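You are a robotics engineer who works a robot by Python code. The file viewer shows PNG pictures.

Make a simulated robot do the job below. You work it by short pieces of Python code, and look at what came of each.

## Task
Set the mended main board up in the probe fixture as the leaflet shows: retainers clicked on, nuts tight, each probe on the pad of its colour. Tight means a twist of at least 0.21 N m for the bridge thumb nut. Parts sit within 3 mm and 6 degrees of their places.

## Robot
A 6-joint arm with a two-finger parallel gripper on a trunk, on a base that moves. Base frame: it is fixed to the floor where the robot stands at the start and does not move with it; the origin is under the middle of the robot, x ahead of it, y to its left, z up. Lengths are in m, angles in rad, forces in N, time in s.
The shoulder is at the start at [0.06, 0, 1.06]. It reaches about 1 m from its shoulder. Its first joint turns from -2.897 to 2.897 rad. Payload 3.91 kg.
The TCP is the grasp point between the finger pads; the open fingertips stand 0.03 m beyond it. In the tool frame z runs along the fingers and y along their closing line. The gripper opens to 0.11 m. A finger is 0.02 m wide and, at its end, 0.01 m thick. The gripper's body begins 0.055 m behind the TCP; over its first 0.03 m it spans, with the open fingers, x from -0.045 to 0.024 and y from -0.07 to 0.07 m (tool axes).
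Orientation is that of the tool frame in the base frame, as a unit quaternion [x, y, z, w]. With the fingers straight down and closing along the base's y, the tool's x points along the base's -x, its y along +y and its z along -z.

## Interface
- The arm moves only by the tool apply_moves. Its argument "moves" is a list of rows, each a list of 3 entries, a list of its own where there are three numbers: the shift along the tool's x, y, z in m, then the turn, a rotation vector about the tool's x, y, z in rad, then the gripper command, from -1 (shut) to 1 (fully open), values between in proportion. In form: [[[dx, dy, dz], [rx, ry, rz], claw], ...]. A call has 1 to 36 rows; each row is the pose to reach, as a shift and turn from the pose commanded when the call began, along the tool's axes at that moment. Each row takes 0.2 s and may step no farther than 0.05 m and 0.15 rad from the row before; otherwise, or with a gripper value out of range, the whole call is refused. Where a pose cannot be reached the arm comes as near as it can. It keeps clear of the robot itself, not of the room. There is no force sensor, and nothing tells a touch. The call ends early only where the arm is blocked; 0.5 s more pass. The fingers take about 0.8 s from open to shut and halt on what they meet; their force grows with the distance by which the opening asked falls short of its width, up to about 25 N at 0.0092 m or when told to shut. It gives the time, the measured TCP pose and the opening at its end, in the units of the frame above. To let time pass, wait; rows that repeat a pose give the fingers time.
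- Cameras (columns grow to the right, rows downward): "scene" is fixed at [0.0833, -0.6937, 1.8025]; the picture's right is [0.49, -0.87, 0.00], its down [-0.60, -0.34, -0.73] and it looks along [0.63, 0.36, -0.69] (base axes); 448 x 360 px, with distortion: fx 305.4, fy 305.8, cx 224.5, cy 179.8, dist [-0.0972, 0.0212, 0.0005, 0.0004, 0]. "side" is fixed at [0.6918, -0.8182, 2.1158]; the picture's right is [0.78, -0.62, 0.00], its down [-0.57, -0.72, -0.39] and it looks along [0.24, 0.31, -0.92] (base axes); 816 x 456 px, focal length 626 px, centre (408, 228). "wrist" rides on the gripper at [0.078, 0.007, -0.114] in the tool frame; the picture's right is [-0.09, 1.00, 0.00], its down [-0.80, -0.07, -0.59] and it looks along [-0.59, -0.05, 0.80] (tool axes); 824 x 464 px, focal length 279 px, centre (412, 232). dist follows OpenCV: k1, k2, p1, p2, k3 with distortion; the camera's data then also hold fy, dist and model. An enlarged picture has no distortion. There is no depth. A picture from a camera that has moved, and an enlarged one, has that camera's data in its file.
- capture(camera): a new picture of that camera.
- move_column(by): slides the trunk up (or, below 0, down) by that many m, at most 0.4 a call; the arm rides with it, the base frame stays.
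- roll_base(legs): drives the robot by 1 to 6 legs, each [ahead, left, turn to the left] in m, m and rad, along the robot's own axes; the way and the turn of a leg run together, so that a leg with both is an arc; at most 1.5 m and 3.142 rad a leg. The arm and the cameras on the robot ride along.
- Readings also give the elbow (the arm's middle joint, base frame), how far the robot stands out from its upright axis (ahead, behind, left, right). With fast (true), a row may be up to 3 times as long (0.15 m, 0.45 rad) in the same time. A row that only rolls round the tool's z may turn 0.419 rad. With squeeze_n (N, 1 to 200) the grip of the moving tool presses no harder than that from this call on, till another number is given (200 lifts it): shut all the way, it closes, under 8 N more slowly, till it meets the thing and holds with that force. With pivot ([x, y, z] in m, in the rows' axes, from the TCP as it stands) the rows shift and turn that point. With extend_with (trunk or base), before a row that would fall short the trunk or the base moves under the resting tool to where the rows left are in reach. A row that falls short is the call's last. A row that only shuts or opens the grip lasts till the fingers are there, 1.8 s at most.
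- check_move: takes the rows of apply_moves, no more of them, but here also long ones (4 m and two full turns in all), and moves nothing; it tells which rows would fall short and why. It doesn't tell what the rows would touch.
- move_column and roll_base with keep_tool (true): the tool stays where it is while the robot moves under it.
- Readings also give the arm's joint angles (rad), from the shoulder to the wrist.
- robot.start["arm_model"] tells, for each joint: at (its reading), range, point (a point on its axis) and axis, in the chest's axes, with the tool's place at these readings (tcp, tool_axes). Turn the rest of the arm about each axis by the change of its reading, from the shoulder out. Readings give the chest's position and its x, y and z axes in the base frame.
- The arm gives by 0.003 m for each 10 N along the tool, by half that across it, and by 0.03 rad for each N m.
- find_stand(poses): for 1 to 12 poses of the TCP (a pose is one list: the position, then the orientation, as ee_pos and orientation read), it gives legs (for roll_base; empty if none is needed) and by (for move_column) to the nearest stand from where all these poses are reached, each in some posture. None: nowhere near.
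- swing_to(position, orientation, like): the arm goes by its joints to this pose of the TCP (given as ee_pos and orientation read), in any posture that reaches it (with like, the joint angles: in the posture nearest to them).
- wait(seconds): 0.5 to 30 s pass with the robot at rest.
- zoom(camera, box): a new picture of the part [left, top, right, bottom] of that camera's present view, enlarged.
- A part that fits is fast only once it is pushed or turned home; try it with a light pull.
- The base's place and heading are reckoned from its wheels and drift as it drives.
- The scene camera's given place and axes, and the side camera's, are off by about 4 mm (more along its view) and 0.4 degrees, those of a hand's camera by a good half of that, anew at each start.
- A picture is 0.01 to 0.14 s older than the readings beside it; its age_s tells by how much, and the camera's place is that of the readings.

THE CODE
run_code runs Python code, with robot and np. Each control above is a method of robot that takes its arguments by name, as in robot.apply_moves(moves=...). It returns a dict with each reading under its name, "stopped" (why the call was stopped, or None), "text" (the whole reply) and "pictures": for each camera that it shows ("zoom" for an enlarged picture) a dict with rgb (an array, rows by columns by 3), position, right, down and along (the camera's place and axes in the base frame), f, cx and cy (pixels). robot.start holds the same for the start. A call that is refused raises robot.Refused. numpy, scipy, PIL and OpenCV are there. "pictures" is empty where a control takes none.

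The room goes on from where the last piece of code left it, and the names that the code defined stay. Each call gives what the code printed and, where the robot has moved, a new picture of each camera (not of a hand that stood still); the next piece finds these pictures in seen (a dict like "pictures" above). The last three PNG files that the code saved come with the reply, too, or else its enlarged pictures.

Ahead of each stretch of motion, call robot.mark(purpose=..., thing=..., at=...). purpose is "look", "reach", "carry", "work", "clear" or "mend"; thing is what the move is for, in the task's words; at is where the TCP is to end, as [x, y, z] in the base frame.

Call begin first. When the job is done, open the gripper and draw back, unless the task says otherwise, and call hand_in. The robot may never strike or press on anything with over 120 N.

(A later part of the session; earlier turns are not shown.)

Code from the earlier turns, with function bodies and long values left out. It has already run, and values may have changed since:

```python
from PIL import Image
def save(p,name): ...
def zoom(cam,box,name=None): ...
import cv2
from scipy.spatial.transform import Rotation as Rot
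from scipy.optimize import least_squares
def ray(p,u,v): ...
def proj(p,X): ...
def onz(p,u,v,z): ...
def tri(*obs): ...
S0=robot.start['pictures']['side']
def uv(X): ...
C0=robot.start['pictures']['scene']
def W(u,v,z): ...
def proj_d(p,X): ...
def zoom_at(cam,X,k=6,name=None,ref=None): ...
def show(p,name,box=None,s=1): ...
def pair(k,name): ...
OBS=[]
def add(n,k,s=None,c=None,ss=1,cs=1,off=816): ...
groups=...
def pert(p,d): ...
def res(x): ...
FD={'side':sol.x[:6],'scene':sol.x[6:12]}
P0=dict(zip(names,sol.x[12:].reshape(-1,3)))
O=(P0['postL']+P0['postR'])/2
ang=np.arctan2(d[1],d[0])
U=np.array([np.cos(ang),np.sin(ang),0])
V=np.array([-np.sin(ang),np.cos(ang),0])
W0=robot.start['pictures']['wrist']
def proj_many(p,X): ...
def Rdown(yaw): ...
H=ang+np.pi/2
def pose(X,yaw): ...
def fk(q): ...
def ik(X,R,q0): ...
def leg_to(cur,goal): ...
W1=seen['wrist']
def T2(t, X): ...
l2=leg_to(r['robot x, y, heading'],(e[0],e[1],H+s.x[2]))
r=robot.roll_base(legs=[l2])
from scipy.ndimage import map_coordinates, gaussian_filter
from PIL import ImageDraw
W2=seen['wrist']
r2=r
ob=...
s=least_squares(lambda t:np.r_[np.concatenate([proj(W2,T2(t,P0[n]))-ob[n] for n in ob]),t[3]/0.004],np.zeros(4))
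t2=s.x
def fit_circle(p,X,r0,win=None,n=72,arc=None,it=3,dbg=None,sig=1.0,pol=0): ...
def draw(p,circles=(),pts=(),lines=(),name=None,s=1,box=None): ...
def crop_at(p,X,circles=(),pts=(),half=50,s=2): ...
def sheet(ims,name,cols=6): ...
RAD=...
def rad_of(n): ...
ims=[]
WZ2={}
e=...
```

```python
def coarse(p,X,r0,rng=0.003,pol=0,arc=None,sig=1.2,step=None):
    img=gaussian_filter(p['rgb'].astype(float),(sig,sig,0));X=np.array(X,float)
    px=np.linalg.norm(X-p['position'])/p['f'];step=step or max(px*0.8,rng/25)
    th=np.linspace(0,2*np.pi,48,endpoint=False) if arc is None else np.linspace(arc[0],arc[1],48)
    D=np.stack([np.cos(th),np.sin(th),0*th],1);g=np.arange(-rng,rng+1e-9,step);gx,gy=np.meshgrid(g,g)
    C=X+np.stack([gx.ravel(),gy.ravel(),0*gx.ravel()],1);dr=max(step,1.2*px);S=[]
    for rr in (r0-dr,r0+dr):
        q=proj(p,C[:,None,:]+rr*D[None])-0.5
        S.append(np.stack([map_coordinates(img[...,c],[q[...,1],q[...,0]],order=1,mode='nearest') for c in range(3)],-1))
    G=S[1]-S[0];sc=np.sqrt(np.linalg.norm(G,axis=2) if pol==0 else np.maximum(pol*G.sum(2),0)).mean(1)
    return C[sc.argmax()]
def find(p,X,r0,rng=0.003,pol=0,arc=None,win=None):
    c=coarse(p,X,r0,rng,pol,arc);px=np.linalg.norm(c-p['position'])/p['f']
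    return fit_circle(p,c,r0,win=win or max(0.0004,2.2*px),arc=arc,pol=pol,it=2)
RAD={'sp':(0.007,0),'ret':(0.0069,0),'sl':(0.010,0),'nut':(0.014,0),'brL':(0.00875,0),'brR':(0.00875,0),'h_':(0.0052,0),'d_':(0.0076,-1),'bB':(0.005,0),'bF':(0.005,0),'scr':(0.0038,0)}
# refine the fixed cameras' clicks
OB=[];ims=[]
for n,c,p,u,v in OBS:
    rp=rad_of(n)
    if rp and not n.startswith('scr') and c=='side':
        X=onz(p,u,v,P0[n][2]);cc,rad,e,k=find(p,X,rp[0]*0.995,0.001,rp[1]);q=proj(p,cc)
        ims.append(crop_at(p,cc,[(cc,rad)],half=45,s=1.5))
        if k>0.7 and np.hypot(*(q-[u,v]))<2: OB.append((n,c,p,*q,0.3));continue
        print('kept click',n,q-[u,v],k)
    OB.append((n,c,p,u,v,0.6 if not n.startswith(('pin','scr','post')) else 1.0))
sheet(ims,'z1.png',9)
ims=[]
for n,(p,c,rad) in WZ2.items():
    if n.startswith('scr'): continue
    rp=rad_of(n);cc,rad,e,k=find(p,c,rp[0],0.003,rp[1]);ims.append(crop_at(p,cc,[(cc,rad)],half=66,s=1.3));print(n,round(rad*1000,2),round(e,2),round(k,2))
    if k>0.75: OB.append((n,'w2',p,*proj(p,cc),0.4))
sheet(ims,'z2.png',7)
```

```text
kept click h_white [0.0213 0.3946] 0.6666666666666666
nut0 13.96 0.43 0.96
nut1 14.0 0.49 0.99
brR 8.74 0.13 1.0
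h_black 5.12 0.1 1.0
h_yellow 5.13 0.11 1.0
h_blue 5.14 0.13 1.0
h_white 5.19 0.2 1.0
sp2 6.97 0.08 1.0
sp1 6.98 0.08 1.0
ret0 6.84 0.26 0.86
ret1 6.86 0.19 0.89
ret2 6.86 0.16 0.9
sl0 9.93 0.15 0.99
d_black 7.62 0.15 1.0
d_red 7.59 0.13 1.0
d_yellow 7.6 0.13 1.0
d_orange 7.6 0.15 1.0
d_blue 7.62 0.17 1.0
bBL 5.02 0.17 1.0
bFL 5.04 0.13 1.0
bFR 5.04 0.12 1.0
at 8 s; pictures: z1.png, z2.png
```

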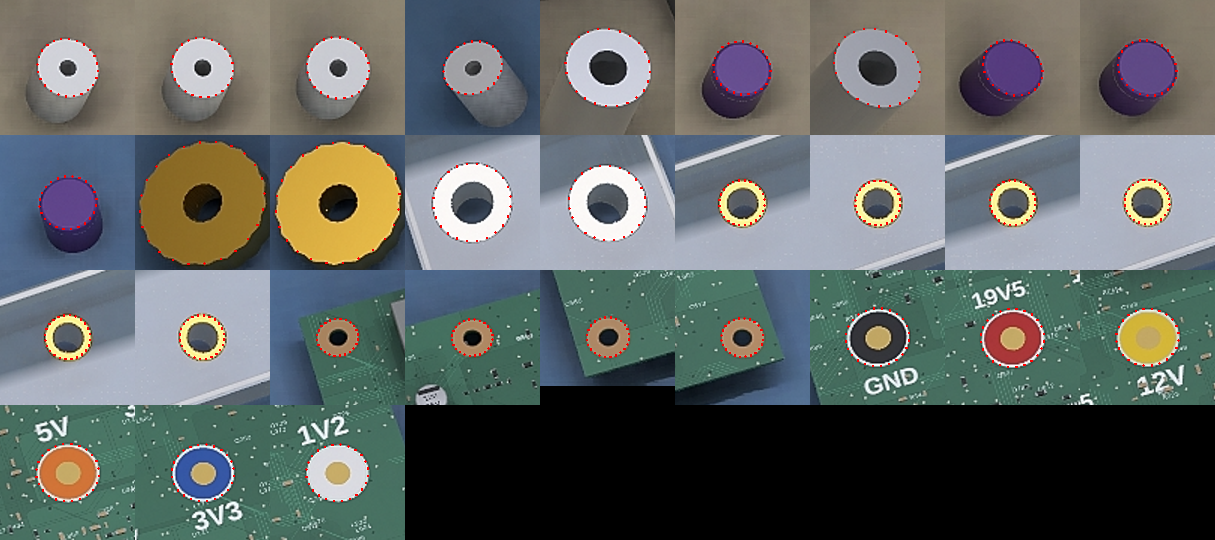

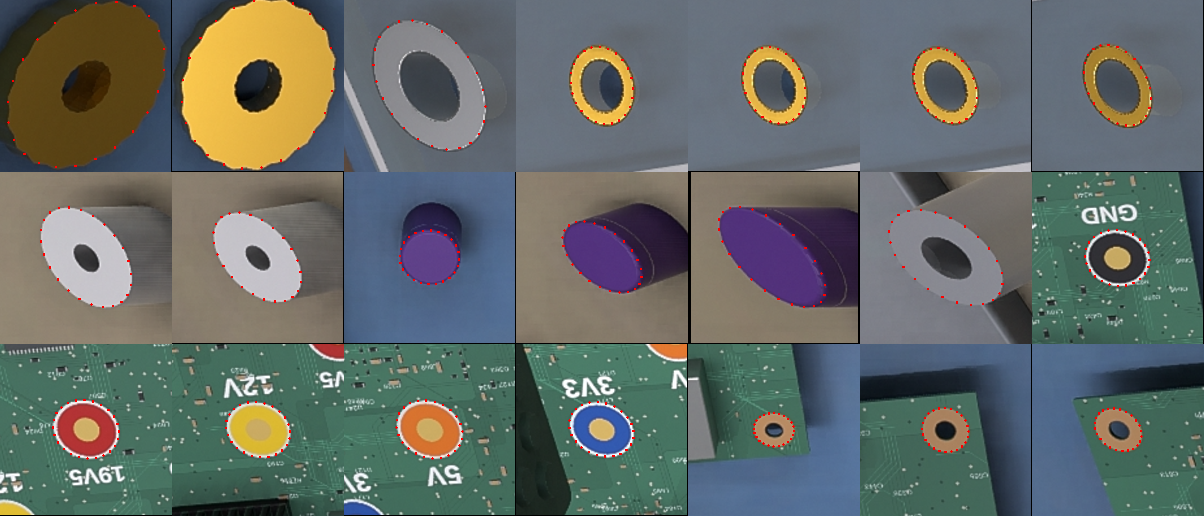

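```python
def Rof(p):
    M=np.stack([p['right'],p['down'],p['along']],1);u_,_,vt=np.linalg.svd(M);return u_@vt
VIEW={'side':(S0['position'],Rof(S0),None),'scene':(C0['position'],Rof(C0),None),'w2':(W2['position'],Rof(W2),np.array(r2['ee_pos']))}
P={n:T2(t2,P0[n]) for n in P0}
PAR={'T':t2[:3].copy(),'E':np.zeros(6),'side':FD['side'].copy(),'scene':FD['scene'].copy(),'w2':np.zeros(6)}
O0=O.copy()
def campose(k,par=None):
    par=par or PAR;pos,R,tcp=VIEW[k];d=par[k];Rn=Rot.from_rotvec(d[3:]).as_matrix()
    if tcp is None:
        T=par['T'];Rz=Rot.from_rotvec([0,0,T[2]]).as_matrix()
        return Rz@(pos+d[:3]-O0)+O0+[T[0],T[1],0],Rz@Rn@R
    E=par['E'];return tcp+Rn@(pos+R@E[:3]-tcp)+d[:3],Rn@R@Rot.from_rotvec(E[3:]).as_matrix()
def cal(p,k):
    pos,R=campose(k);return dict(rgb=p['rgb'],f=p['f'],cx=p['cx'],cy=p['cy'],position=pos,right=R[:,0],down=R[:,1],along=R[:,2])
EXTRA=[] # functions of the point dict -> residuals
SN=[0.0005,0.002]
def BA(verbose=True):
    global COV
    cnt={}
    for o in OB: cnt.setdefault(o[0],set()).add(o[1])
    ing={n for g in groups.values() for n in g}
    nm=sorted(n for n in cnt if len(cnt[n])>1 or n in ing);ix={n:i for i,n in enumerate(nm)}
    ob=[o for o in OB if o[0] in ix];keys=list(PAR);vk=[k for k in keys if k in VIEW];vi={k:i for i,k in enumerate(vk)}
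    pi=np.array([ix[o[0]] for o in ob]);ci=np.array([vi[o[1]] for o in ob])
    xy=np.array([[(o[3]-o[2]['cx'])/o[2]['f'],(o[4]-o[2]['cy'])/o[2]['f']] for o in ob]);w=np.array([o[2]['f']/o[5] for o in ob])[:,None]
    sz=np.cumsum([0]+[len(PAR[k]) for k in keys]);gi=[[ix[n] for n in g if n in ix] for g in groups.values()]
    pr=[]
    for k in keys:
        pr+={'T':[.03,.03,.02],'E':[.0016]*3+[.003]*3,'side':[.004]*3+[.005]*3,'scene':[.004]*3+[.005]*3}.get(k,[SN[0]]*3+[SN[1]]*3)
    pr=np.array(pr)
    def f(x):
        par={k:x[sz[i]:sz[i+1]] for i,k in enumerate(keys)};Q=x[sz[-1]:].reshape(-1,3)
        cp=[campose(k,par) for k in vk];C=np.array([c[0] for c in cp]);R=np.array([c[1] for c in cp])
        Y=np.einsum('nij,ni->nj',R[ci],Q[pi]-C[ci]);e=(Y[:,:2]/Y[:,2:]-xy)*w
        e=e/np.sqrt(np.sqrt(1+(e/2.5)**2))
        rs=[e.ravel(),x[:sz[-1]]/pr]+[(Q[g,2]-Q[g,2].mean())/0.0001 for g in gi if len(g)>1]
        if EXTRA: D=dict(zip(nm,Q));rs+=[np.atleast_1d(fn(D)) for fn in EXTRA]
        return np.concatenate(rs)
    x=np.concatenate([PAR[k] for k in keys]+[P[n] for n in nm])
    for it in range(6):
        f0=f(x);J=np.empty((len(f0),len(x)))
        for j in range(len(x)):
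            y=x.copy();y[j]+=1e-7;J[:,j]=(f(y)-f0)/1e-7
        dx=np.linalg.solve(J.T@J+1e-3*np.eye(len(x)),-J.T@f0);x=x+dx
        if np.abs(dx).max()<1e-5: break
    for i,k in enumerate(keys): PAR[k]=x[sz[i]:sz[i+1]]
    for n,q in zip(nm,x[sz[-1]:].reshape(-1,3)): P[n]=q
    sd=np.sqrt(np.diag(np.linalg.inv(J.T@J+1e-3*np.eye(len(x)))));COV=dict(zip(nm,sd[sz[-1]:].reshape(-1,3)));COV['E']=sd[sz[1]:sz[2]]
    e=f(x)[:2*len(ob)].reshape(-1,2)
    if verbose:
        print('rms',np.sqrt((e**2).mean()).round(2),'E',(PAR['E']*1000).round(2),'+-',(COV['E']*1000).round(2),'bad',[(o[0],o[1],q.round(1)) for o,q in zip(ob,e) if np.abs(q).max()>3])
    setframe()
def setframe():
    global O,U,V,ang,H
    O=(P['postL']+P['postR'])/2;O[2]=0;d=P['postR']-P['postL'];ang=np.arctan2(d[1],d[0]);H=ang+np.pi/2
    U=np.array([np.cos(ang),np.sin(ang),0]);V=np.array([-np.sin(ang),np.cos(ang),0])
BA();print(PAR,H)
for n in ('sp0','sp1','ret0','sl0','nut0','scrBL','pinBL','postL','postR','bBL','bFL','bFR','brL','brR','p_red'): print(n,uv(P[n]),COV[n]*1000)
for rr,pp in ((robot.start,W0),(r2,W2)):
    Rt=Rot.from_quat(rr['orientation']).as_matrix();print(Rt.T@(pp['position']-rr['ee_pos']),(Rt.T@Rof(pp)).T)
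```

```text
rms 1.21 E [-0.02  0.07 -0.08  2.24 -1.01 -0.73] +- [1.6  1.58 1.57 2.1  2.3  2.62] bad [('nut0', 'w2', array([-0.2, -5.9])), ('nut1', 'w2', array([-0.1, -5.4])), ('brR', 'w2', array([-0.4, -3.9])), ('h_black', 'w2', array([ 0. , -4.8])), ('h_yellow', 'w2', array([ 0.1, -4.5])), ('h_blue', 'w2', array([-0. , -4.3])), ('h_white', 'w2', array([-0.2, -3.9])), ('sp2', 'w2', array([ 0.3, -3.8])), ('sp1', 'w2', array([ 0.1, -3.3])), ('ret0', 'w2', array([ 0.5, -4.2])), ('d_black', 'w2', array([ 0.1, -3.7])), ('d_red', 'w2', array([ 0.1, -3.7])), ('d_yellow', 'w2', array([-0.1, -3.5])), ('d_orange', 'w2', array([-0.1, -3.4])), ('d_blue', 'w2', array([-0.1, -3.1])), ('bBL', 'w2', array([ 0.2, -3.5])), ('bFL', 'w2', array([ 0.2, -4.2])), ('bFR', 'w2', array([-0.5, -3.3]))]
{'T': array([-0.0058,  0.0062,  0.0005]), 'E': array([-0.    ,  0.0001, -0.0001,  0.0022, -0.001 , -0.0007]), 'side': array([ 0.0005, -0.0002, -0.0002, -0.0014, -0.0039,  0.0051]), 'scene': array([-0.0006,  0.0004, -0.0004, -0.0027, -0.0002, -0.0048]), 'w2': array([ 0.    , -0.    ,  0.    , -0.0011, -0.    , -0.    ])} 1.209822510442996
sp0 [-0.1134  0.1219  0.8727] [2.3413 2.7772 3.0944]
sp1 [ 0.4883 -0.2178  0.8727] [2.4939 2.1671 3.0934]
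ret0 [ 0.1813 -0.0114  0.8671] [2.0168 2.1058 3.1376]
sl0 [ 0.5738 -0.1095  0.8989] [2.8494 2.3677 3.0178]
nut0 [-0.0875 -0.1413  0.8666] [2.011  2.1049 3.1442]
scrBL [-0.1142  0.0741  0.8675] [2.2841 2.6659 3.1945]
pinBL [-0.0692  0.0581  0.8988] [2.1852 2.5222 3.0601]
postL [-0.0994 -0.      0.9408] [2.1363 2.4029 2.9477]
postR [ 0.0994 -0.      0.9408] [1.992  2.1715 2.948 ]
bBL [0.2189 0.0629 0.8691] [2.2068 2.2804 3.1192]
bFL [ 0.2187 -0.0545  0.8691] [1.9974 1.9894 3.1189]
bFR [ 0.3582 -0.0545  0.8691] [2.2826 2.079  3.1185]
brL [ 0.1788 -0.2609  0.8689] [1.8312 1.8109 3.1103]
brR [ 0.3778 -0.2555  0.8689] [2.1685 1.9841 3.109 ]
p_red [ 0.2006 -0.1539  0.9529] [1.8411 1.8338 2.7823]
[ 0.0792  0.0056 -0.1142] [[-0.087   0.9962  0.0004]
 [-0.8026 -0.0699 -0.5924]
 [-0.5901 -0.0519  0.8056]]
[ 0.0792  0.007  -0.1156] [[-0.0856  0.9963  0.0005]
 [-0.8005 -0.0685 -0.5954]
 [-0.5932 -0.0513  0.8034]]
at 8 s; pictures: none, as the robot has not moved
```

```python
def BA(verbose=True):
    global COV,RES
    cnt={}
    for o in OB: cnt.setdefault(o[0],set()).add(o[1])
    ing={n for g in groups.values() for n in g}
    nm=sorted(n for n in cnt if len(cnt[n])>1 or n in ing);ix={n:i for i,n in enumerate(nm)}
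    ob=[o for o in OB if o[0] in ix];keys=list(PAR);vk=[k for k in keys if k in VIEW];vi={k:i for i,k in enumerate(vk)}
    pi=np.array([ix[o[0]] for o in ob]);ci=np.array([vi[o[1]] for o in ob])
    xy=np.array([[(o[3]-o[2]['cx'])/o[2]['f'],(o[4]-o[2]['cy'])/o[2]['f']] for o in ob]);w=np.array([o[2]['f']/o[5] for o in ob])[:,None]
    sz=np.cumsum([0]+[len(PAR[k]) for k in keys]);gi=[[ix[n] for n in g if n in ix] for g in groups.values()]
    pr=[]
    for k in keys:
        pr+={'T':[.03,.03,.02],'E':[.0016]*3+[.003]*3,'side':[.004]*3+[.005]*3,'scene':[.004]*3+[.005]*3}.get(k,[SN[0]]*3+[SN[1]]*3)
    pr=np.array(pr);cache={}
    def f(x):
        par={k:x[sz[i]:sz[i+1]] for i,k in enumerate(keys)};Q=x[sz[-1]:].reshape(-1,3);cp=[]
        for k in vk:
            key=(k,par[k].tobytes(),par['E'].tobytes(),par['T'].tobytes())
            if key not in cache: cache[key]=campose(k,par)
            cp.append(cache[key])
        C=np.array([c[0] for c in cp]);R=np.array([c[1] for c in cp])
        Y=np.einsum('nij,ni->nj',R[ci],Q[pi]-C[ci]);e=(Y[:,:2]/Y[:,2:]-xy)*w
        rs=[e.ravel(),x[:sz[-1]]/pr]+[(Q[g,2]-Q[g,2].mean())/0.0001 for g in gi if len(g)>1]
        if EXTRA: D=dict(zip(nm,Q));rs+=[np.atleast_1d(fn(D)) for fn in EXTRA]
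        return np.concatenate(rs)
    x=np.concatenate([PAR[k] for k in keys]+[P[n] for n in nm]);no=2*len(ob)
    for it in range(7):
        f0=f(x)
        if it<2:
            J=np.empty((len(f0),len(x)))
            for j in range(len(x)):
                y=x.copy();y[j]+=1e-7;J[:,j]=(f(y)-f0)/1e-7
        ww=np.ones(len(f0))
        if it>1: ww[:no]=1/(1+(f0[:no]/2.5)**2)
        A=J.T@(J*ww[:,None])+1e-3*np.eye(len(x));x=x+np.linalg.solve(A,-J.T@(ww*f0))
    for i,k in enumerate(keys): PAR[k]=x[sz[i]:sz[i+1]]
    for n,q in zip(nm,x[sz[-1]:].reshape(-1,3)): P[n]=q
    sd=np.sqrt(np.diag(np.linalg.inv(A)));COV=dict(zip(nm,sd[sz[-1]:].reshape(-1,3)));COV['E']=sd[sz[1]:sz[2]]
    e=f(x)[:no].reshape(-1,2);RES=list(zip(ob,e))
    if verbose:
        print('rms',np.sqrt((e**2).mean()).round(2),'E',(PAR['E']*1000).round(2),'+-',(COV['E']*1000).round(2),'bad',[(o[0],o[1],q.round(1)) for o,q in zip(ob,e) if np.abs(q).max()>3])
    setframe()
BA();print(PAR,H)
for n in ('sp0','sp1','ret0','sl0','nut0','scrBL','pinBL','postL','postR','bBL','bFL','bFR','brL','brR','p_red'): print(n,uv(P[n]),COV[n]*1000)
for pp in (W0,W1,W2): print(pp['position'],pp['right'],pp['down'],pp['along'],np.arctan2(pp['along'][1],pp['along'][0]))
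```

```text
rms 0.41 E [-0.01  0.04 -0.08  1.36 -1.19 -0.88] +- [1.6  1.58 1.57 2.05 2.29 2.62] bad []
{'T': array([-0.0023,  0.0071, -0.0003]), 'E': array([-0.    ,  0.    , -0.0001,  0.0014, -0.0012, -0.0009]), 'side': array([ 0.0009, -0.0006, -0.0013, -0.0003, -0.0016,  0.0052]), 'scene': array([-0.001 ,  0.0008,  0.0007, -0.0027,  0.0011, -0.0047]), 'w2': array([ 0.    , -0.    ,  0.    , -0.0008, -0.0003,  0.    ])} 1.2080864056176406
sp0 [-0.1136  0.1217  0.8743] [2.3201 2.7642 3.0848]
sp1 [ 0.4872 -0.2173  0.8743] [2.481  2.1517 3.0837]
ret0 [ 0.1808 -0.0115  0.8687] [2.0034 2.0927 3.1259]
sl0 [ 0.5725 -0.1092  0.9003] [2.8293 2.36   3.001 ]
nut0 [-0.0874 -0.1411  0.8679] [1.9924 2.0783 3.1275]
scrBL [-0.1143  0.0739  0.8691] [2.2629 2.6506 3.1838]
pinBL [-0.0692  0.058   0.9003] [2.1648 2.5089 3.053 ]
postL [-0.0993  0.      0.9421] [2.1131 2.387  2.9416]
postR [0.0993 0.     0.9421] [1.9766 2.1563 2.9419]
bBL [0.2183 0.0628 0.8704] [2.1929 2.2699 3.1115]
bFL [ 0.2183 -0.0543  0.8704] [1.9836 1.9733 3.1112]
bFR [ 0.3574 -0.0543  0.8704] [2.2678 2.067  3.1106]
brL [ 0.1786 -0.2604  0.8704] [1.8218 1.7851 3.1002]
brR [ 0.3772 -0.2549  0.8704] [2.1595 1.9627 3.099 ]
p_red [ 0.2005 -0.1536  0.9541] [1.8295 1.8078 2.7783]
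[0.3721 0.0642 1.3205] [ 0.087   0.9962 -0.0003] [ 0.8014 -0.0699  0.594 ] [ 0.5918 -0.0519 -0.8045] -0.08747474778225131
[ 0.4364 -0.5213  1.3218] [-0.9005  0.4348  0.0014] [0.3506 0.7244 0.5936] [ 0.2572  0.5351 -0.8047] 1.1227418489280427
[ 0.7762 -0.5222  1.322 ] [-0.8968  0.4425  0.0005] [0.3562 0.7213 0.594 ] [ 0.2624  0.5329 -0.8045] 1.1132471213367283
at 8 s; pictures: none, as the robot has not moved
```

```python
# nominal mount of the hand camera in the tool frame
_a=np.radians(5.0);_t=np.arccos(0.8046)
_r=np.array([-np.sin(_a),np.cos(_a),0]);_h=np.array([-np.cos(_a),-np.sin(_a),0]);_al=_h*np.sin(_t)+np.array([0,0,np.cos(_t)])
RC=np.stack([_r,np.cross(_al,_r),_al],1);TC=np.array([0.0785,0.0068,-0.1145])
def tool_of(p):
    R=Rof(p)@RC.T;return np.array(p['position'])-R@TC,R
def yaw_of(R): return float(np.arctan2(-R[1,0],-R[0,0]))
def tilt_of(R): return np.array([R[0,2],R[1,2]])
CMD={'p':tool_of(W2)[0],'R':Rdown(1.2005),'w':0.11,'yaw':1.2005}
LOG=[]
def claw(w): return float(np.clip(2*w/0.11-1,-1,1))
def send(seq,**kw):
    """seq: list of (pos,R,width,yaw) in the commanded frame"""
    global LAST
    out=None
    for i in range(0,len(seq),36):
        part=seq[i:i+36];p0,R0=CMD['p'],CMD['R']
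        rows=[[[float(x) for x in R0.T@(p-p0)],[float(x) for x in Rot.from_matrix(R0.T@R).as_rotvec()],claw(w)] for p,R,w,y in part]
        out=robot.apply_moves(moves=rows,**kw);LAST=out
        CMD.update(p=np.array(part[-1][0],float),R=part[-1][1],w=part[-1][2],yaw=part[-1][3])
        extra={k:v for k,v in out.items() if k not in robot.start and k!='pictures'}
        if out['stopped'] or extra:
            print('!!',out['stopped'],extra);break
    return out
def Rt(yaw,tilt=None):
    R=Rdown(yaw);return R if tilt is None else Rot.from_rotvec(tilt).as_matrix()@R
def path(wps,blend=0.03,acc=0.014,vmax=0.046):
    """wps: (pos,yaw,width[,speed m/row of the leg to it[,tilt rotvec]]) -> rows on a rounded, eased path"""
    t0=Rot.from_matrix(CMD['R']@Rdown(CMD['yaw']).T).as_rotvec()
    K=[np.r_[CMD['p'],CMD['yaw'],CMD['w'],t0]];vs=[]
    for w in wps:
        K.append(np.r_[w[0],w[1],w[2],(w[4] if len(w)>4 and w[4] is not None else K[-1][5:8])]);vs.append(w[3] if len(w)>3 and w[3] else vmax)
    dist=lambda a,b:max(np.linalg.norm(a[:3]-b[:3]),np.hypot(a[3]-b[3],np.linalg.norm(a[5:]-b[5:]))/3.1,1e-7)
    L=[dist(K[i],K[i+1]) for i in range(len(K)-1)];D=[K[0]];VL=[vs[0]]
    b=[0]+[min(blend,0.45*L[i],0.45*L[i+1]) for i in range(len(L)-1)]+[0]
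    for i in range(len(L)):
        A=K[i]+(K[i+1]-K[i])*b[i]/L[i];B=K[i+1]-(K[i+1]-K[i])*b[i+1]/L[i]
        for s in np.linspace(0,1,60)[1:]: D.append(A+(B-A)*s);VL.append(vs[i])
        if i<len(L)-1:
            C=K[i+1]+(K[i+2]-K[i+1])*b[i+1]/L[i+1]
            for s in np.linspace(0,1,30)[1:]: D.append((1-s)**2*B+2*s*(1-s)*K[i+1]+s*s*C);VL.append(vs[i] if s<.5 else vs[i+1])
    D=np.array(D);ds=np.array([dist(D[i],D[i+1]) for i in range(len(D)-1)]);v=np.array(VL);v[0]=min(v[0],0.005);v[-1]=min(v[-1],0.003)
    for i in range(len(ds)): v[i+1]=min(v[i+1],np.sqrt(v[i]**2+2*acc*ds[i]))
    for i in range(len(ds))[::-1]: v[i]=min(v[i],np.sqrt(v[i+1]**2+2*acc*ds[i]))
    T=np.r_[0,np.cumsum(ds/(0.5*(v[1:]+v[:-1])))];n=max(1,int(np.ceil(T[-1])))
    Q=np.stack([np.interp(np.linspace(0,T[-1],n+1)[1:],T,D[:,j]) for j in range(8)],1)
    return [(q[:3],Rt(q[3],q[5:]),float(q[4]),float(q[3])) for q in Q]
def look(tag=None):
    global WV,TP,TR,OFF
    WV=robot.capture(camera='wrist')['pictures']['wrist'];TP,TR=tool_of(WV);OFF=TP-CMD['p']
    LOG.append((CMD['p'].copy(),CMD['R'].copy(),TP,TR,LAST['ee_pos'],LAST['orientation'],LAST['joint angles']))
    print('t',LAST['time'],'tcp uvz',uv(TP),'meas-cmd mm',(OFF*1000).round(2),'rot mrad',(Rot.from_matrix(TR@CMD['R'].T).as_rotvec()*1000).round(1),'ee-cam',((LAST['ee_pos']-TP)*1000).round(2),'grip',LAST['gripper_width'],'q',LAST['joint angles'],'chest z',LAST['chest position'][2])
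    if tag: VIEW[tag]=(WV['position'],Rof(WV),TP.copy());PAR[tag]=np.zeros(6)
    return WV
def mark(purpose,thing,X): robot.mark(purpose=purpose,thing=thing,at=[float(x) for x in X])
Z=lambda z:np.array([0,0,z])
hov=P['sp0']+Z(0.03+0.03)
mark('reach','spacer',P['sp0']+Z(0.018))
seq=path([(hov+Z(0.07)-V*0.02,H,0.034),(hov,H,0.034)],blend=0.05);print(len(seq))
send(seq);look('w3');
```

```text
14
!! None {"joints allow a turn about the tool's z of": [2.443, -3.491]}
t 12.0 tcp uvz [-0.1138  0.1219  0.932 ] meas-cmd mm [-0.18  0.22 -2.28] rot mrad [ 0.2 -4.8 -2. ] ee-cam [ 0.4  -1.73  1.72] grip 0.0344 q [-0.539, 1.22, 0.0, 0.534, -0.003, 1.386, 0.534] chest z 1.0605
at 12 s; pictures: scene, wrist, side
```

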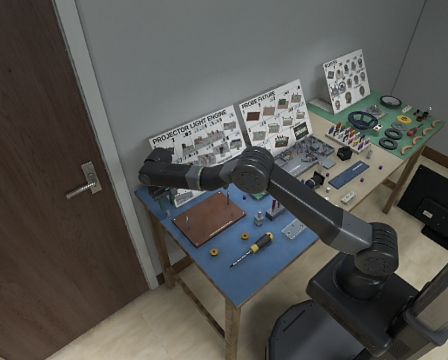

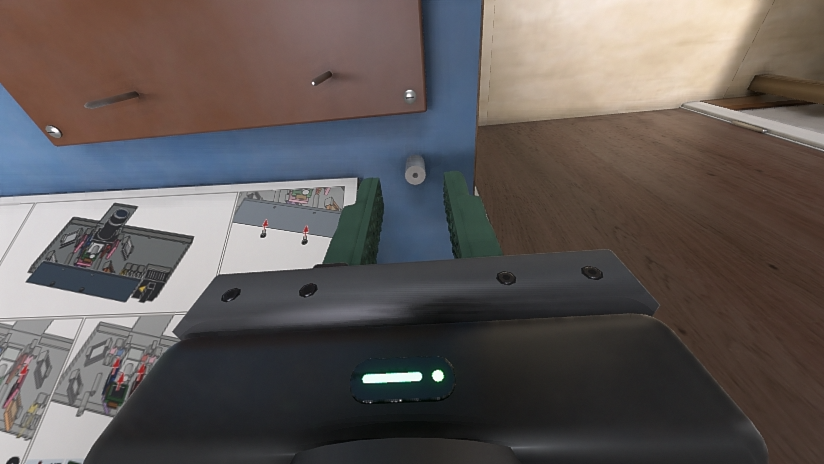

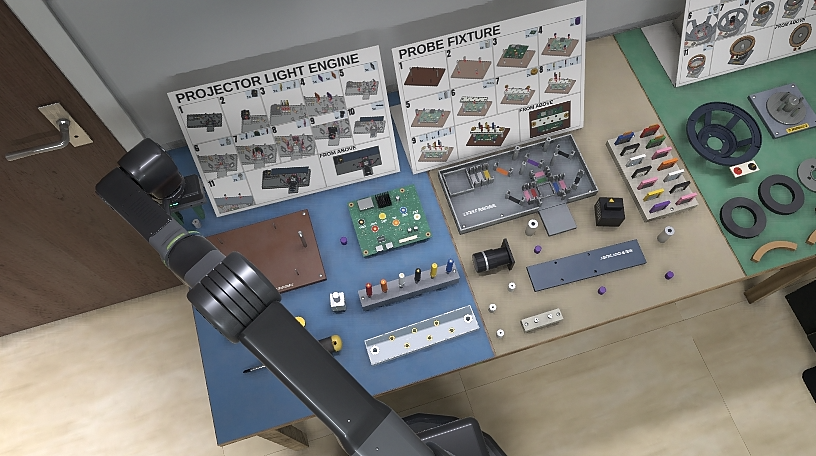

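```python
IGN={'pictures',"joints allow a turn about the tool's z of"}
def send(seq,**kw):
    global LAST
    out=None
    for i in range(0,len(seq),36):
        part=seq[i:i+36];p0,R0=CMD['p'],CMD['R']
        rows=[[[float(x) for x in R0.T@(p-p0)],[float(x) for x in Rot.from_matrix(R0.T@R).as_rotvec()],claw(w)] for p,R,w,y in part]
        out=robot.apply_moves(moves=rows,**kw);LAST=out
        CMD.update(p=np.array(part[-1][0],float),R=part[-1][1],w=part[-1][2],yaw=part[-1][3])
        extra={k:v for k,v in out.items() if k not in robot.start and k not in IGN}
        if out['stopped'] or extra: print('!!',out['stopped'],extra)
        if out['stopped']: raise RuntimeError('stopped')
    return out
def wz(X,k=6,tag=None):
    p=zoom_at('wrist',X,k=k,ref=WV);return cal(p,tag) if tag else p
print(LAST['text'])
a=wz(P['sp0'],tag='w3');c,rad,e,k=find(a,P['sp0'],0.007,0.005);print(c-P['sp0'],rad,e,k)
c2,rad2,e,k=find(a,c,0.0019,0.0005);print(c2-c,rad2,e,k)
draw(a,[(c,rad),(c2,rad2)],name='z1.png');w3a=a;w3c=c
b=wz((P['pinBL']+P['scrBL'])/2-Z(0.008),k=5,tag='w3');draw(b,pts=[P['pinBL'],P['scrBL']],name='z2.png');w3b=b
d=wz((P['pinBR']+P['scrBR'])/2-Z(0.008),k=6,tag='w3');draw(d,pts=[P['pinBR'],P['scrBR']],name='z3.png');w3d=d
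print(a['position'],WV['position'])
```

```text
time: 12.0
ee_pos: [0.6674, -0.1031, 0.9337]
orientation: [-0.567, 0.824, -0.001, 0.002]
gripper_width: 0.0344
joint angles: [-0.539, 1.22, 0.0, 0.534, -0.003, 1.386, 0.534]
elbow: [0.66, -0.4552, 1.2547]
joints allow a turn about the tool's z of: [2.443, -3.491]
trunk travel left (down, up): [-0.475, 0.065]
robot x, y, heading: [0.701, -0.8945, 1.2]
stands out: [0.773, 0.28, 0.427, 0.28]
chest position: [0.7028, -0.8911, 1.0605]
chest axes: [[0.3625, 0.932, -0.0019], [-0.932, 0.3625, -0.0013], [-0.0005, 0.0023, 1.0]]
[-0.0011  0.0021  0.    ] 0.00682591353834103 0.13151024816388235 0.9583333333333334
[0. 0. 0.] 0.001917133322253 0.1536312975042704 1.0
[ 0.6321 -0.1723  1.0464] [ 0.6321 -0.1723  1.0463]
at 12 s; pictures: z1.png, z2.png, z3.png
```

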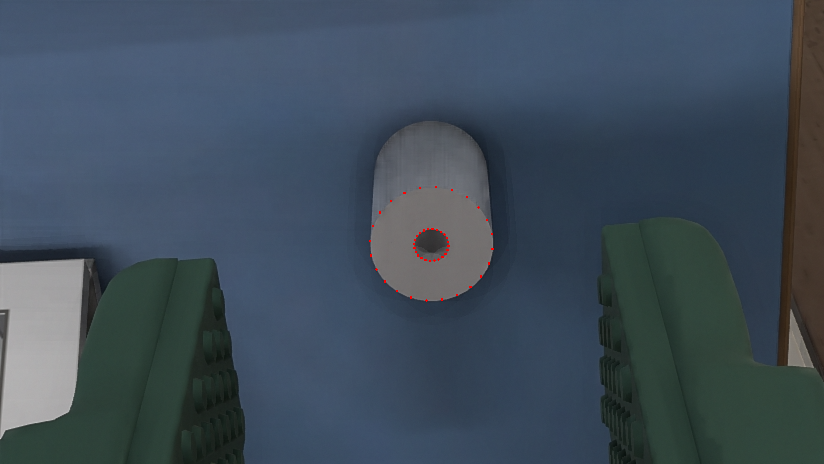

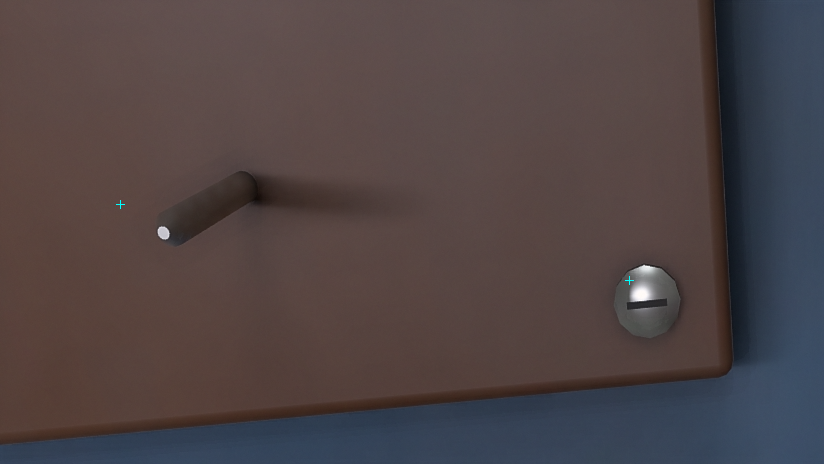

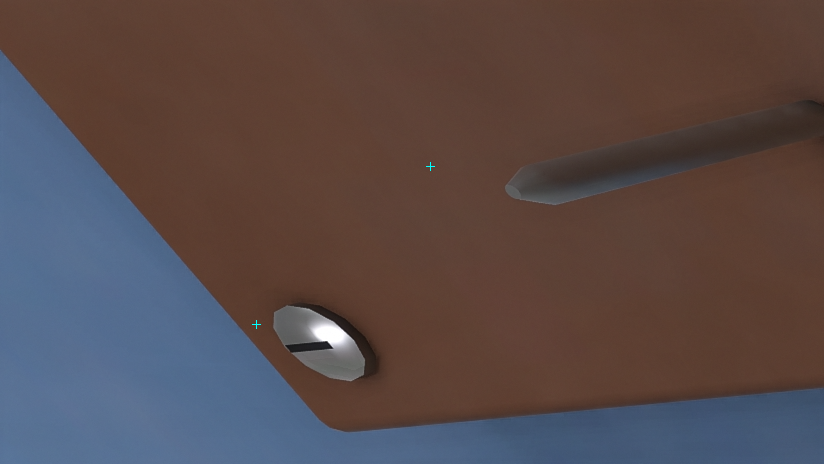

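```python
def obs(n,tag,p,uvp,s=0.6): OB.append((n,tag,p,float(uvp[0]),float(uvp[1]),s))
obs('sp0','w3',w3a,proj(w3a,w3c),0.5)
obs('pinBL','w3',w3b,(163.8,233.3),0.8);obs('scrBL','w3',w3b,(647.3,304.2),1.5)
obs('pinBR','w3',w3d,(513.3,191.5),1.2);obs('scrBR','w3',w3d,(309,347.5),3)
SN=[0.0006,0.001]
BA()
for n in ('sp0','sp1','ret0','sl0','nut0','scrBL','pinBL','pinBR','pinFL','pinFR','postL','postR','bBL','bFL','bFR','brL','brR','p_red'): print(n,uv(P[n]),COV[n]*1000)
a=cal(w3a,'w3');c,rad,e,k=find(a,P['sp0'],0.007,0.001);print(c-P['sp0'],rad)
# bottom edge of the spacer -> table height
for z in (0.8485,0.85,0.8515,0.853):
    pass
def zedge(p,X,r,z0,z1,arc,pol=0):
    img=gaussian_filter(p['rgb'].astype(float),(1,1,0));th=np.linspace(*arc,30);zs=np.arange(z0,z1,0.00005)
    Q=np.stack([X[0]+r*np.cos(th)[None]+0*zs[:,None],X[1]+r*np.sin(th)[None]+0*zs[:,None],zs[:,None]+0*th[None]],-1);q=proj(p,Q)-0.5
    S=np.stack([map_coordinates(img[...,c],[q[...,1],q[...,0]],order=1,mode='nearest') for c in range(3)],-1)
    g=np.linalg.norm(np.gradient(S,axis=0),axis=2).mean(1);return zs[g.argmax()]
print('table',zedge(a,c,rad,0.84,0.862,(H+np.pi-0.8,H+np.pi+0.8)))
# fingertips in the tool frame
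f=zoom('wrist',[330,150,530,270],'z1.png');fz=f
def in_tool(p,u,v,x=None,z=None,E=None):
    E=PAR['E'] if E is None else E
    R=RC@Rot.from_rotvec(E[3:]).as_matrix();o=TC+RC@E[:3];d=R@np.array([(u-p['cx'])/p['f'],(v-p['cy'])/p['f'],1])
    return o+d*((z-o[2])/d[2] if z is not None else (x-o[0])/d[0])
for q in ((213,259),(177,259),(604,226),(638,222)): print(in_tool(w3a,*q,z=0.03)*1000)
```

```text
rms 0.45 E [-0.01 -0.5   0.65  1.55 -1.46 -0.48] +- [1.6  1.54 1.5  1.64 1.44 1.93] bad []
sp0 [-0.1142  0.1225  0.8701] [1.7341 1.7977 1.8369]
sp1 [ 0.4905 -0.2188  0.8701] [2.0116 2.0032 1.8374]
ret0 [ 0.182  -0.0115  0.8645] [1.7432 1.7797 1.8844]
sl0 [ 0.5763 -0.11    0.8964] [2.0674 2.0887 1.8888]
nut0 [-0.0879 -0.1421  0.8638] [1.7201 1.7012 1.8423]
scrBL [-0.115   0.0748  0.8652] [1.7267 1.7443 1.7745]
pinBL [-0.0701  0.0588  0.8955] [1.7047 1.7177 1.7117]
pinBR [0.0477 0.0588 0.8955] [1.7362 1.74   1.7087]
pinFL [-0.0703 -0.0592  0.8955] [1.7472 1.7523 1.713 ]
pinFR [ 0.07   -0.0592  0.8955] [1.7289 1.7394 1.7131]
postL [-0.1    -0.      0.9384] [1.7194 1.7903 1.9394]
postR [ 0.1    -0.      0.9384] [1.7435 1.7916 1.9401]
bBL [0.2198 0.0633 0.8662] [1.7806 1.825  1.8874]
bFL [ 0.2197 -0.0547  0.8663] [1.7595 1.7719 1.8865]
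bFR [ 0.3598 -0.0547  0.8662] [1.8606 1.8799 1.8865]
brL [ 0.1798 -0.2622  0.8663] [1.8007 1.7612 1.8195]
brR [ 0.3797 -0.2567  0.8663] [1.9268 1.9015 1.8191]
p_red [ 0.2018 -0.1547  0.9505] [1.7533 1.7497 1.7747]
[ 0. -0.  0.] 0.006957567801701009
table 0.8502999999999988
[ 12.4349 -17.8228  30.    ]
[ 12.7267 -21.1654  30.    ]
[12.5703 18.5324 30.    ]
[12.6935 21.6503 30.    ]
at 12 s; pictures: z1.png
```

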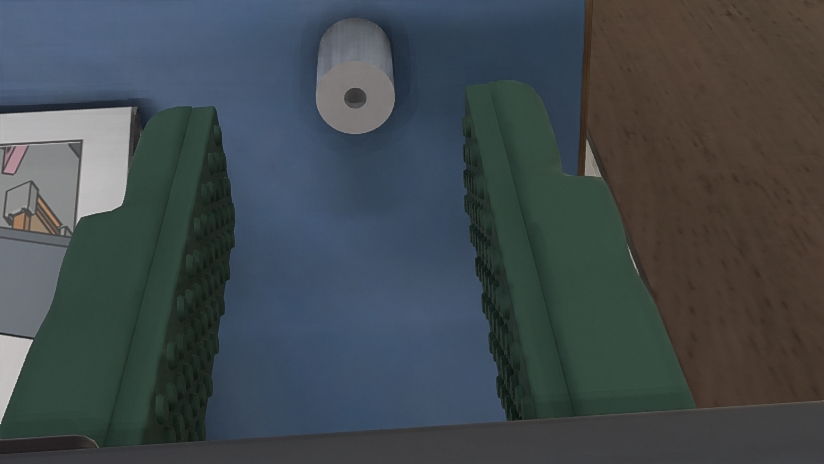

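```python
ZT=0.850
def tp(tag):
    """calibrated tool position for a view"""
    return VIEW[tag][2]+PAR[tag][:3]
def hold(w,n=1,**kw): return send([(CMD['p'],CMD['R'],w,CMD['yaw'])]*n,**kw)
OFF=tp('w3')-CMD['p']
g=P['sp0'].copy();g[2]=ZT+0.038;g+=V*0.001
send(path([(g-OFF,H,0.030,0.02)]));hold(0.0);print(LAST['gripper_width'],LAST['ee_pos'])
assert 0.010<LAST['gripper_width']<0.016
hov=P['pinBL']+Z(0.016+0.038)+V*0.001
mark('carry','spacer',np.r_[P['pinBL'][:2],0.901])
send(path([(np.r_[g[:2],hov[2]-0.004]-OFF,H,0),(hov-OFF,H,0)],blend=0.025));look('w4')
a=wz(TP+Z(-0.034),k=5,tag='w4');w4a=a
draw(a,pts=[P['pinBL']],name='z1.png')
```

```text
0.0132 [0.6684, -0.0981, 0.8878]
t 15.8 tcp uvz [-0.0683  0.0595  0.9518] meas-cmd mm [ 1.45 -0.95  0.16] rot mrad [-2.2 -7.8 -3.8] ee-cam [-0.81 -0.48 -0.12] grip 0.0132 q [-0.527, 1.014, 0.0, 0.909, -0.005, 1.22, 0.524] chest z 1.0605
at 16 s; pictures: scene, wrist, side, z1.png
```

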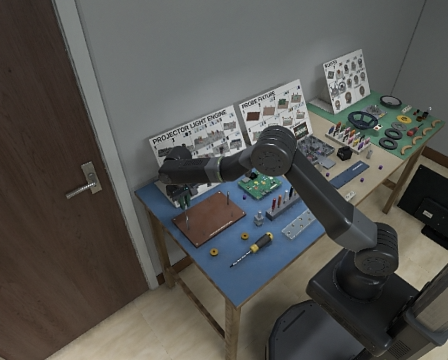

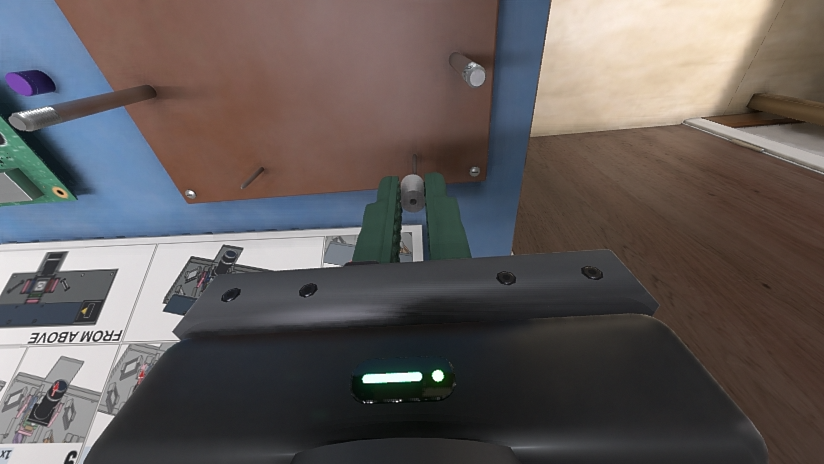

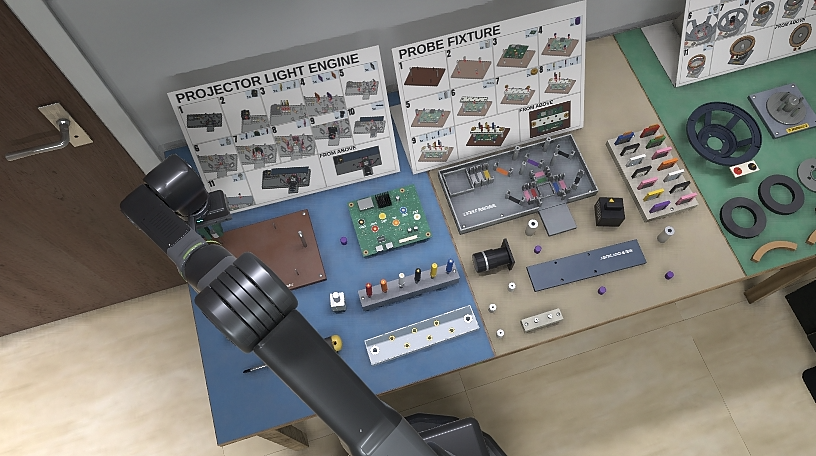

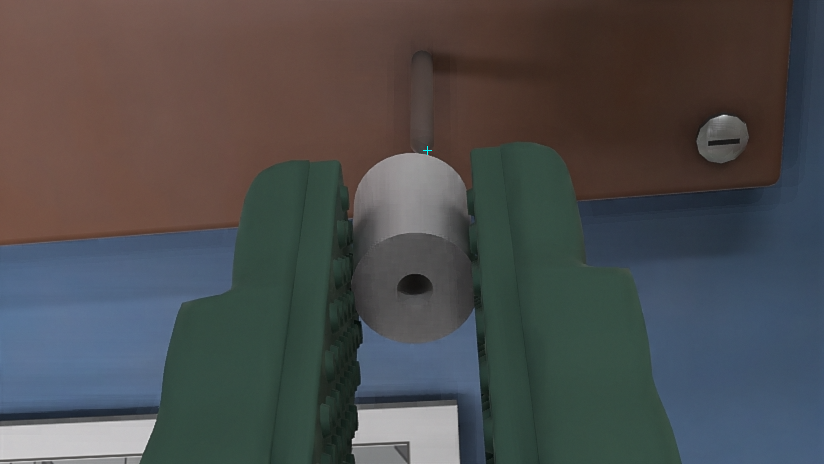

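```python
w4={n:wz(P[n]-Z(dz),k=k,tag='w4') for n,dz,k in (('postL',0.01,6),('postR',0.01,6),('pinBR',0.015,6),('scrBR',0,6),('bBL',0,6),('ret0',0,6))}
sheet([draw(w4[n],pts=[P[n]]) for n in ('postL','postR','pinBR','scrBR')],'z1.png',2)
```

```text
at 16 s; pictures: z1.png
```

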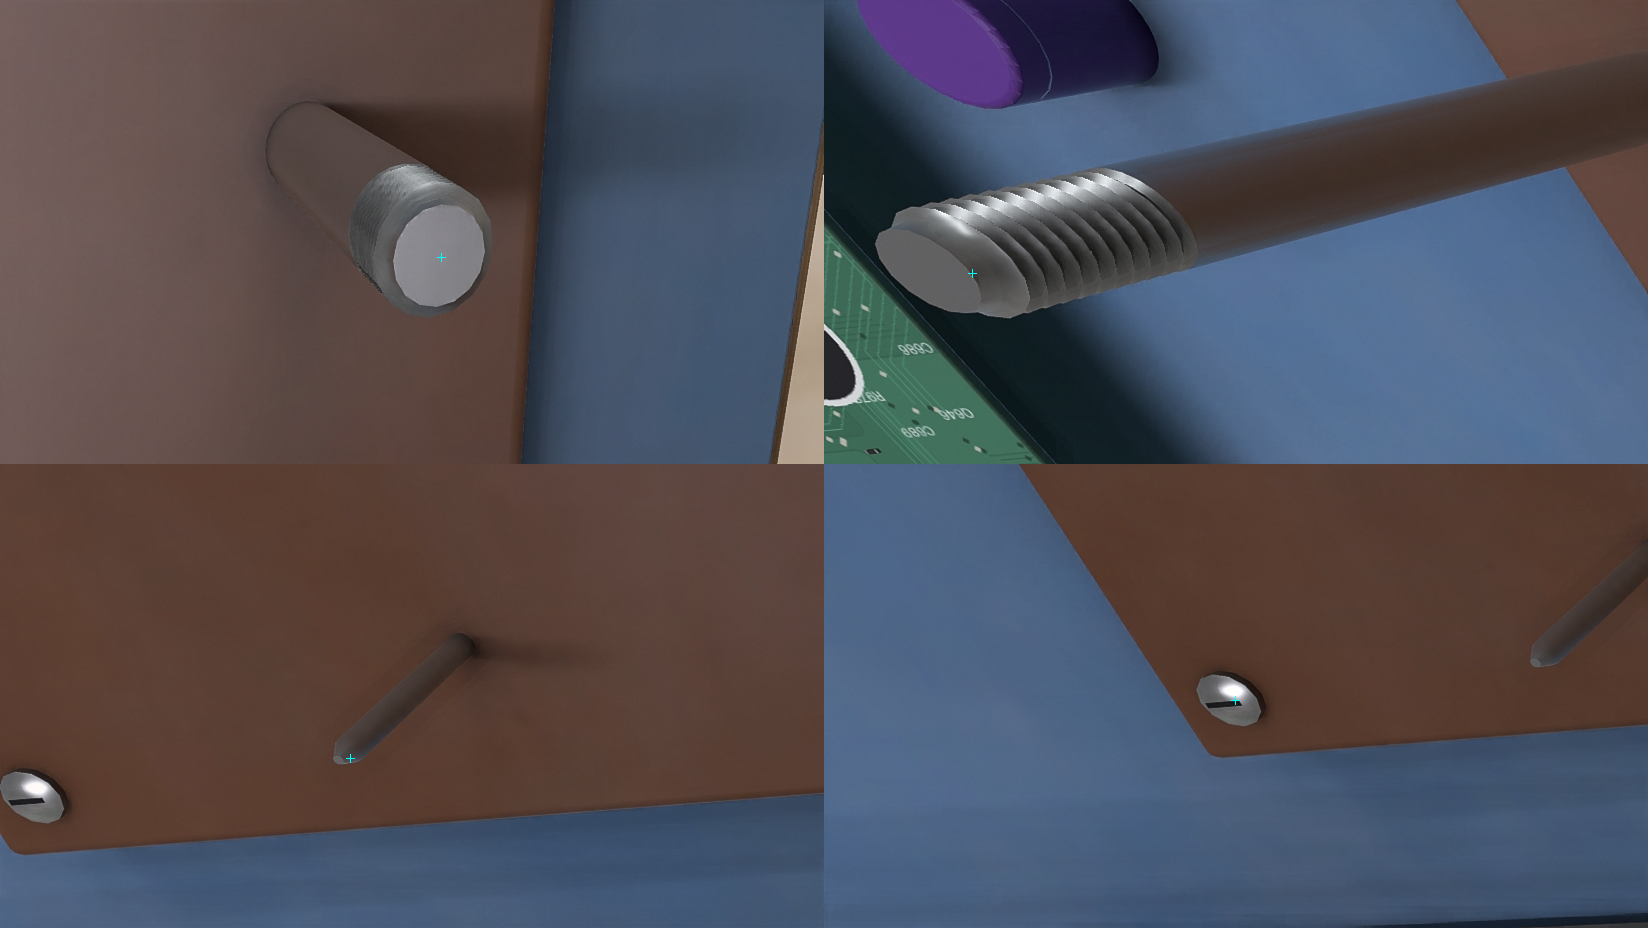

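```python
def arc3(C,r,a0,a1,n,R=np.eye(3)):
    th=np.linspace(a0,a1,n);L=np.stack([np.cos(th),np.sin(th),0*th],1);Tn=np.stack([-np.sin(th),np.cos(th),0*th],1)
    return np.array(C)+r*L@R.T,Tn@R.T
def line3(A,B,n):
    A=np.array(A,float);B=np.array(B,float);return A+(B-A)*np.linspace(0,1,n)[:,None],np.tile((B-A)/np.linalg.norm(B-A),(n,1))
def cyl(cam,top,r,h,R=np.eye(3),topc=True,sil=(0.05,0.95),bot=True,nb=24,rtop=None):
    """outline of a cylinder hanging h below top along R[:,2], seen from cam"""
    d=R.T@(cam-top);a=np.arctan2(d[1],d[0]);b=np.arccos(min(r/np.hypot(d[0],d[1]),0.99));out=[]
    if topc: out.append(arc3(top,rtop or r,0,2*np.pi*47/48,48,R))
    if bot: out.append(arc3(top-R[:,2]*h,r,a-b*0.85,a+b*0.85,nb,R))
    if sil:
        for s in (-1,1):
            e=R@np.array([np.cos(a+s*b),np.sin(a+s*b),0])*r;out.append(line3(top+e-R[:,2]*h*sil[0],top+e-R[:,2]*h*sil[1],14))
    return out
def cat(cs): return np.vstack([c[0] for c in cs]),np.vstack([c[1] for c in cs])
def normals(p,Q,Tn):
    q=proj(p,Q);t=proj(p,Q+Tn*1e-4)-q;t/=np.linalg.norm(t,axis=1)[:,None];return q,np.stack([t[:,1],-t[:,0]],1)
def samp(img,q):
    return np.stack([map_coordinates(img[...,c],[q[...,1]-.5,q[...,0]-.5],order=1,mode='nearest') for c in range(3)],-1)
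def prep(p,sig=1.0): return gaussian_filter(np.log(p['rgb'].astype(float)+25),(sig,sig,0))
def inside(p,q,m=4): h,w=p['rgb'].shape[:2];return (q[:,0]>m)&(q[:,0]<w-m)&(q[:,1]>m)&(q[:,1]<h-m)
def edges(img,q,nn,win):
    s=np.arange(-win-1,win+1.01,0.5);S=samp(img,q[:,None]+s[None,:,None]*nn[:,None]);g=np.linalg.norm(np.gradient(S,axis=1),axis=2)
    j=2+g[:,2:-2].argmax(1);i=np.arange(len(q));a,b,c=g[i,j-1],g[i,j],g[i,j+1]
    return s[j]+0.5*np.clip(0.5*(a-c)/np.minimum(a-2*b+c,-1e-9),-1,1),b
def coarse2(p,cs,rng):
    q,nn=normals(p,*cat(cs));ok=inside(p,q);q,nn=q[ok],nn[ok];img=prep(p,1.5);g=np.arange(-rng,rng+1,1.5);gx,gy=np.meshgrid(g,g);Sh=np.stack([gx.ravel(),gy.ravel()],1)
    A=q[None]+Sh[:,None];sc=np.sqrt(np.linalg.norm(samp(img,A+1.5*nn)-samp(img,A-1.5*nn),axis=2)).mean(1);return Sh[sc.argmax()]
def shiftfit(p,cs,rng=20):
    sh=coarse2(p,cs,rng);q,nn=normals(p,*cat(cs));ok=inside(p,q+sh);q,nn=q[ok],nn[ok];img=prep(p)
    for win in (3,2):
        d,b=edges(img,q+sh,nn,win);w=np.sqrt(np.minimum(b/np.median(b),1))
        so=least_squares(lambda x:(nn@x-d)*w,[0,0],loss='cauchy',f_scale=0.7);sh=sh+so.x
    return sh,float((np.abs(so.fun)<1).mean()),q+sh
def modelfit(ps,fn,x0,sd,wins=(8,4,2.5,2)):
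    """ps: pictures; fn(x,cam)-> curves"""
    x=np.array(x0,float);x0=x.copy();sd=np.array(sd);imgs=[prep(p) for p in ps]
    for win in wins:
        Ms=[]
        for p,img in zip(ps,imgs):
            q,nn=normals(p,*cat(fn(x,p['position'])));ok=inside(p,q);d,b=edges(img,q,nn,win);w=np.sqrt(np.minimum(b/np.median(b[ok]),1))*ok
            Ms.append((q+d[:,None]*nn,nn,w))
        f=lambda y:np.concatenate([((proj(p,cat(fn(y,p['position']))[0])-m[0])*m[1]).sum(1)*m[2] for p,m in zip(ps,Ms)]+[(y-x0)/sd*0.5])
        so=least_squares(f,x,loss='cauchy',f_scale=0.7,x_scale=sd);x=so.x
    e=so.fun[:-len(x)];return x,float((np.abs(e)<1).mean()),float(np.median(np.abs(e)))
def dots(p,q,im=None,col=(255,0,0),s=1):
    im=im or Image.fromarray(p['rgb'].astype('uint8'));d=ImageDraw.Draw(im)
    for a in q*s: d.rectangle([a[0]-1,a[1]-1,a[0],a[1]],fill=col)
    return im
ZP=0.862
def pin_curves(cam,X,z0=None):
    z0=z0 or ZP+(X[2]-0.8955)
    return cyl(cam,X-Z(0.003),0.0015,X[2]-0.003-z0,topc=False,nb=14,sil=(0.0,0.95))+[arc3(X,0.0006,0,2*np.pi*.92,12)]
def slot(p,X,rng=25):
    c=proj(p,X);g=p['rgb'].astype(float);gray=g.mean(2);sat=np.abs(g[...,0]-g[...,2])
    px=np.linalg.norm(X-p['position'])/p['f'];m=((gray<62)&(sat<9)).astype('uint8');m=cv2.morphologyEx(m,cv2.MORPH_OPEN,np.ones((2,2),'uint8'),anchor=(0,0))
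    n,lab,st,ce=cv2.connectedComponentsWithStats(m);best=None
    for i in range(1,n):
        if np.hypot(*(ce[i]-c))<rng and st[i,4]>15 and (best is None or st[i,4]>st[best,4]): best=i
    if best is None: return None
    mm=cv2.dilate((lab==best).astype('uint8'),np.ones((3,3),'uint8'))>0;mm&=(gray<75);yy,xx=np.nonzero(mm);return np.array([xx.mean()+.5,yy.mean()+.5])
ims=[]
for n in ('postL','postR'):
    p=w4[n];c,rad,e,k=find(p,P[n],0.003,0.004,win=0.0003);print(n,c-P[n],rad,e,k);obs(n,'w4',p,proj(p,c),0.7);ims.append(crop_at(p,c,[(c,rad)],half=90,s=1.5))
for n,p in (('pinBR',w4['pinBR']),('pinBL',w4a)):
    sh,k,q=shiftfit(p,pin_curves(p['position'],P[n])[:3 if n=='pinBL' else 4]);print(n,sh,k);c=proj(p,P[n]-Z(0.016))+sh;ims.append(dots(p,q).crop([int(c[0]-135),int(c[1]-135),int(c[0]+135),int(c[1]+135)]))
    obs(n,'w4',p,proj(p,P[n])+sh,1.0)
for n,p in (('scrBR',w4['scrBR']),('scrBL',w4a)):
    c=slot(p,P[n]);print(n,c,c-proj(p,P[n]));obs(n,'w4',p,c,1.0)
for n in ('bBL','ret0'):
    p=w4[n];rp=rad_of(n);c,rad,e,k=find(p,P[n],rp[0],0.004);print(n,c-P[n],rad,e,k);obs(n,'w4',p,proj(p,c),0.7);ims.append(crop_at(p,c,[(c,rad)],half=90,s=1.5))
sheet(ims,'z1.png',3);print(slot(w3b,P['scrBL'],40),slot(w3d,P['scrBR'],80))
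BA();print(PAR['w3'],PAR['w4'])
```

```text
postL [ 0.0002 -0.0002  0.    ] 0.0029996879570307064 0.17249686447676843 1.0
postR [ 0.0028 -0.0015  0.    ] 0.0030373631760568717 0.14440044756482961 0.9166666666666666
pinBR [-12.6664   1.1857] 0.6296296296296297
pinBL [-6.5815  4.1349] 0.8095238095238095
scrBR [399.361  240.3984] [-13.056    3.2669]
scrBL [724.3084 142.1467] [-4.0283  3.2081]
bBL [ 0.0009 -0.0005  0.    ] 0.005070024793813073 0.13334389196104074 0.9861111111111112
ret0 [ 0.0011 -0.0009  0.    ] 0.006963847646370633 0.39216542429284673 0.9027777777777778
[647.1357 304.1571] [308.6095 346.8787]
rms 0.47 E [ 0.01 -0.5   0.66  1.59 -2.   -0.97] +- [1.6  1.54 1.5  1.58 1.33 1.79] bad []
[ 0.0004 -0.0005  0.0005 -0.      0.0003 -0.0003] [-0.0004  0.0002 -0.0006 -0.0001 -0.0003  0.001 ]
at 16 s; pictures: z1.png
```

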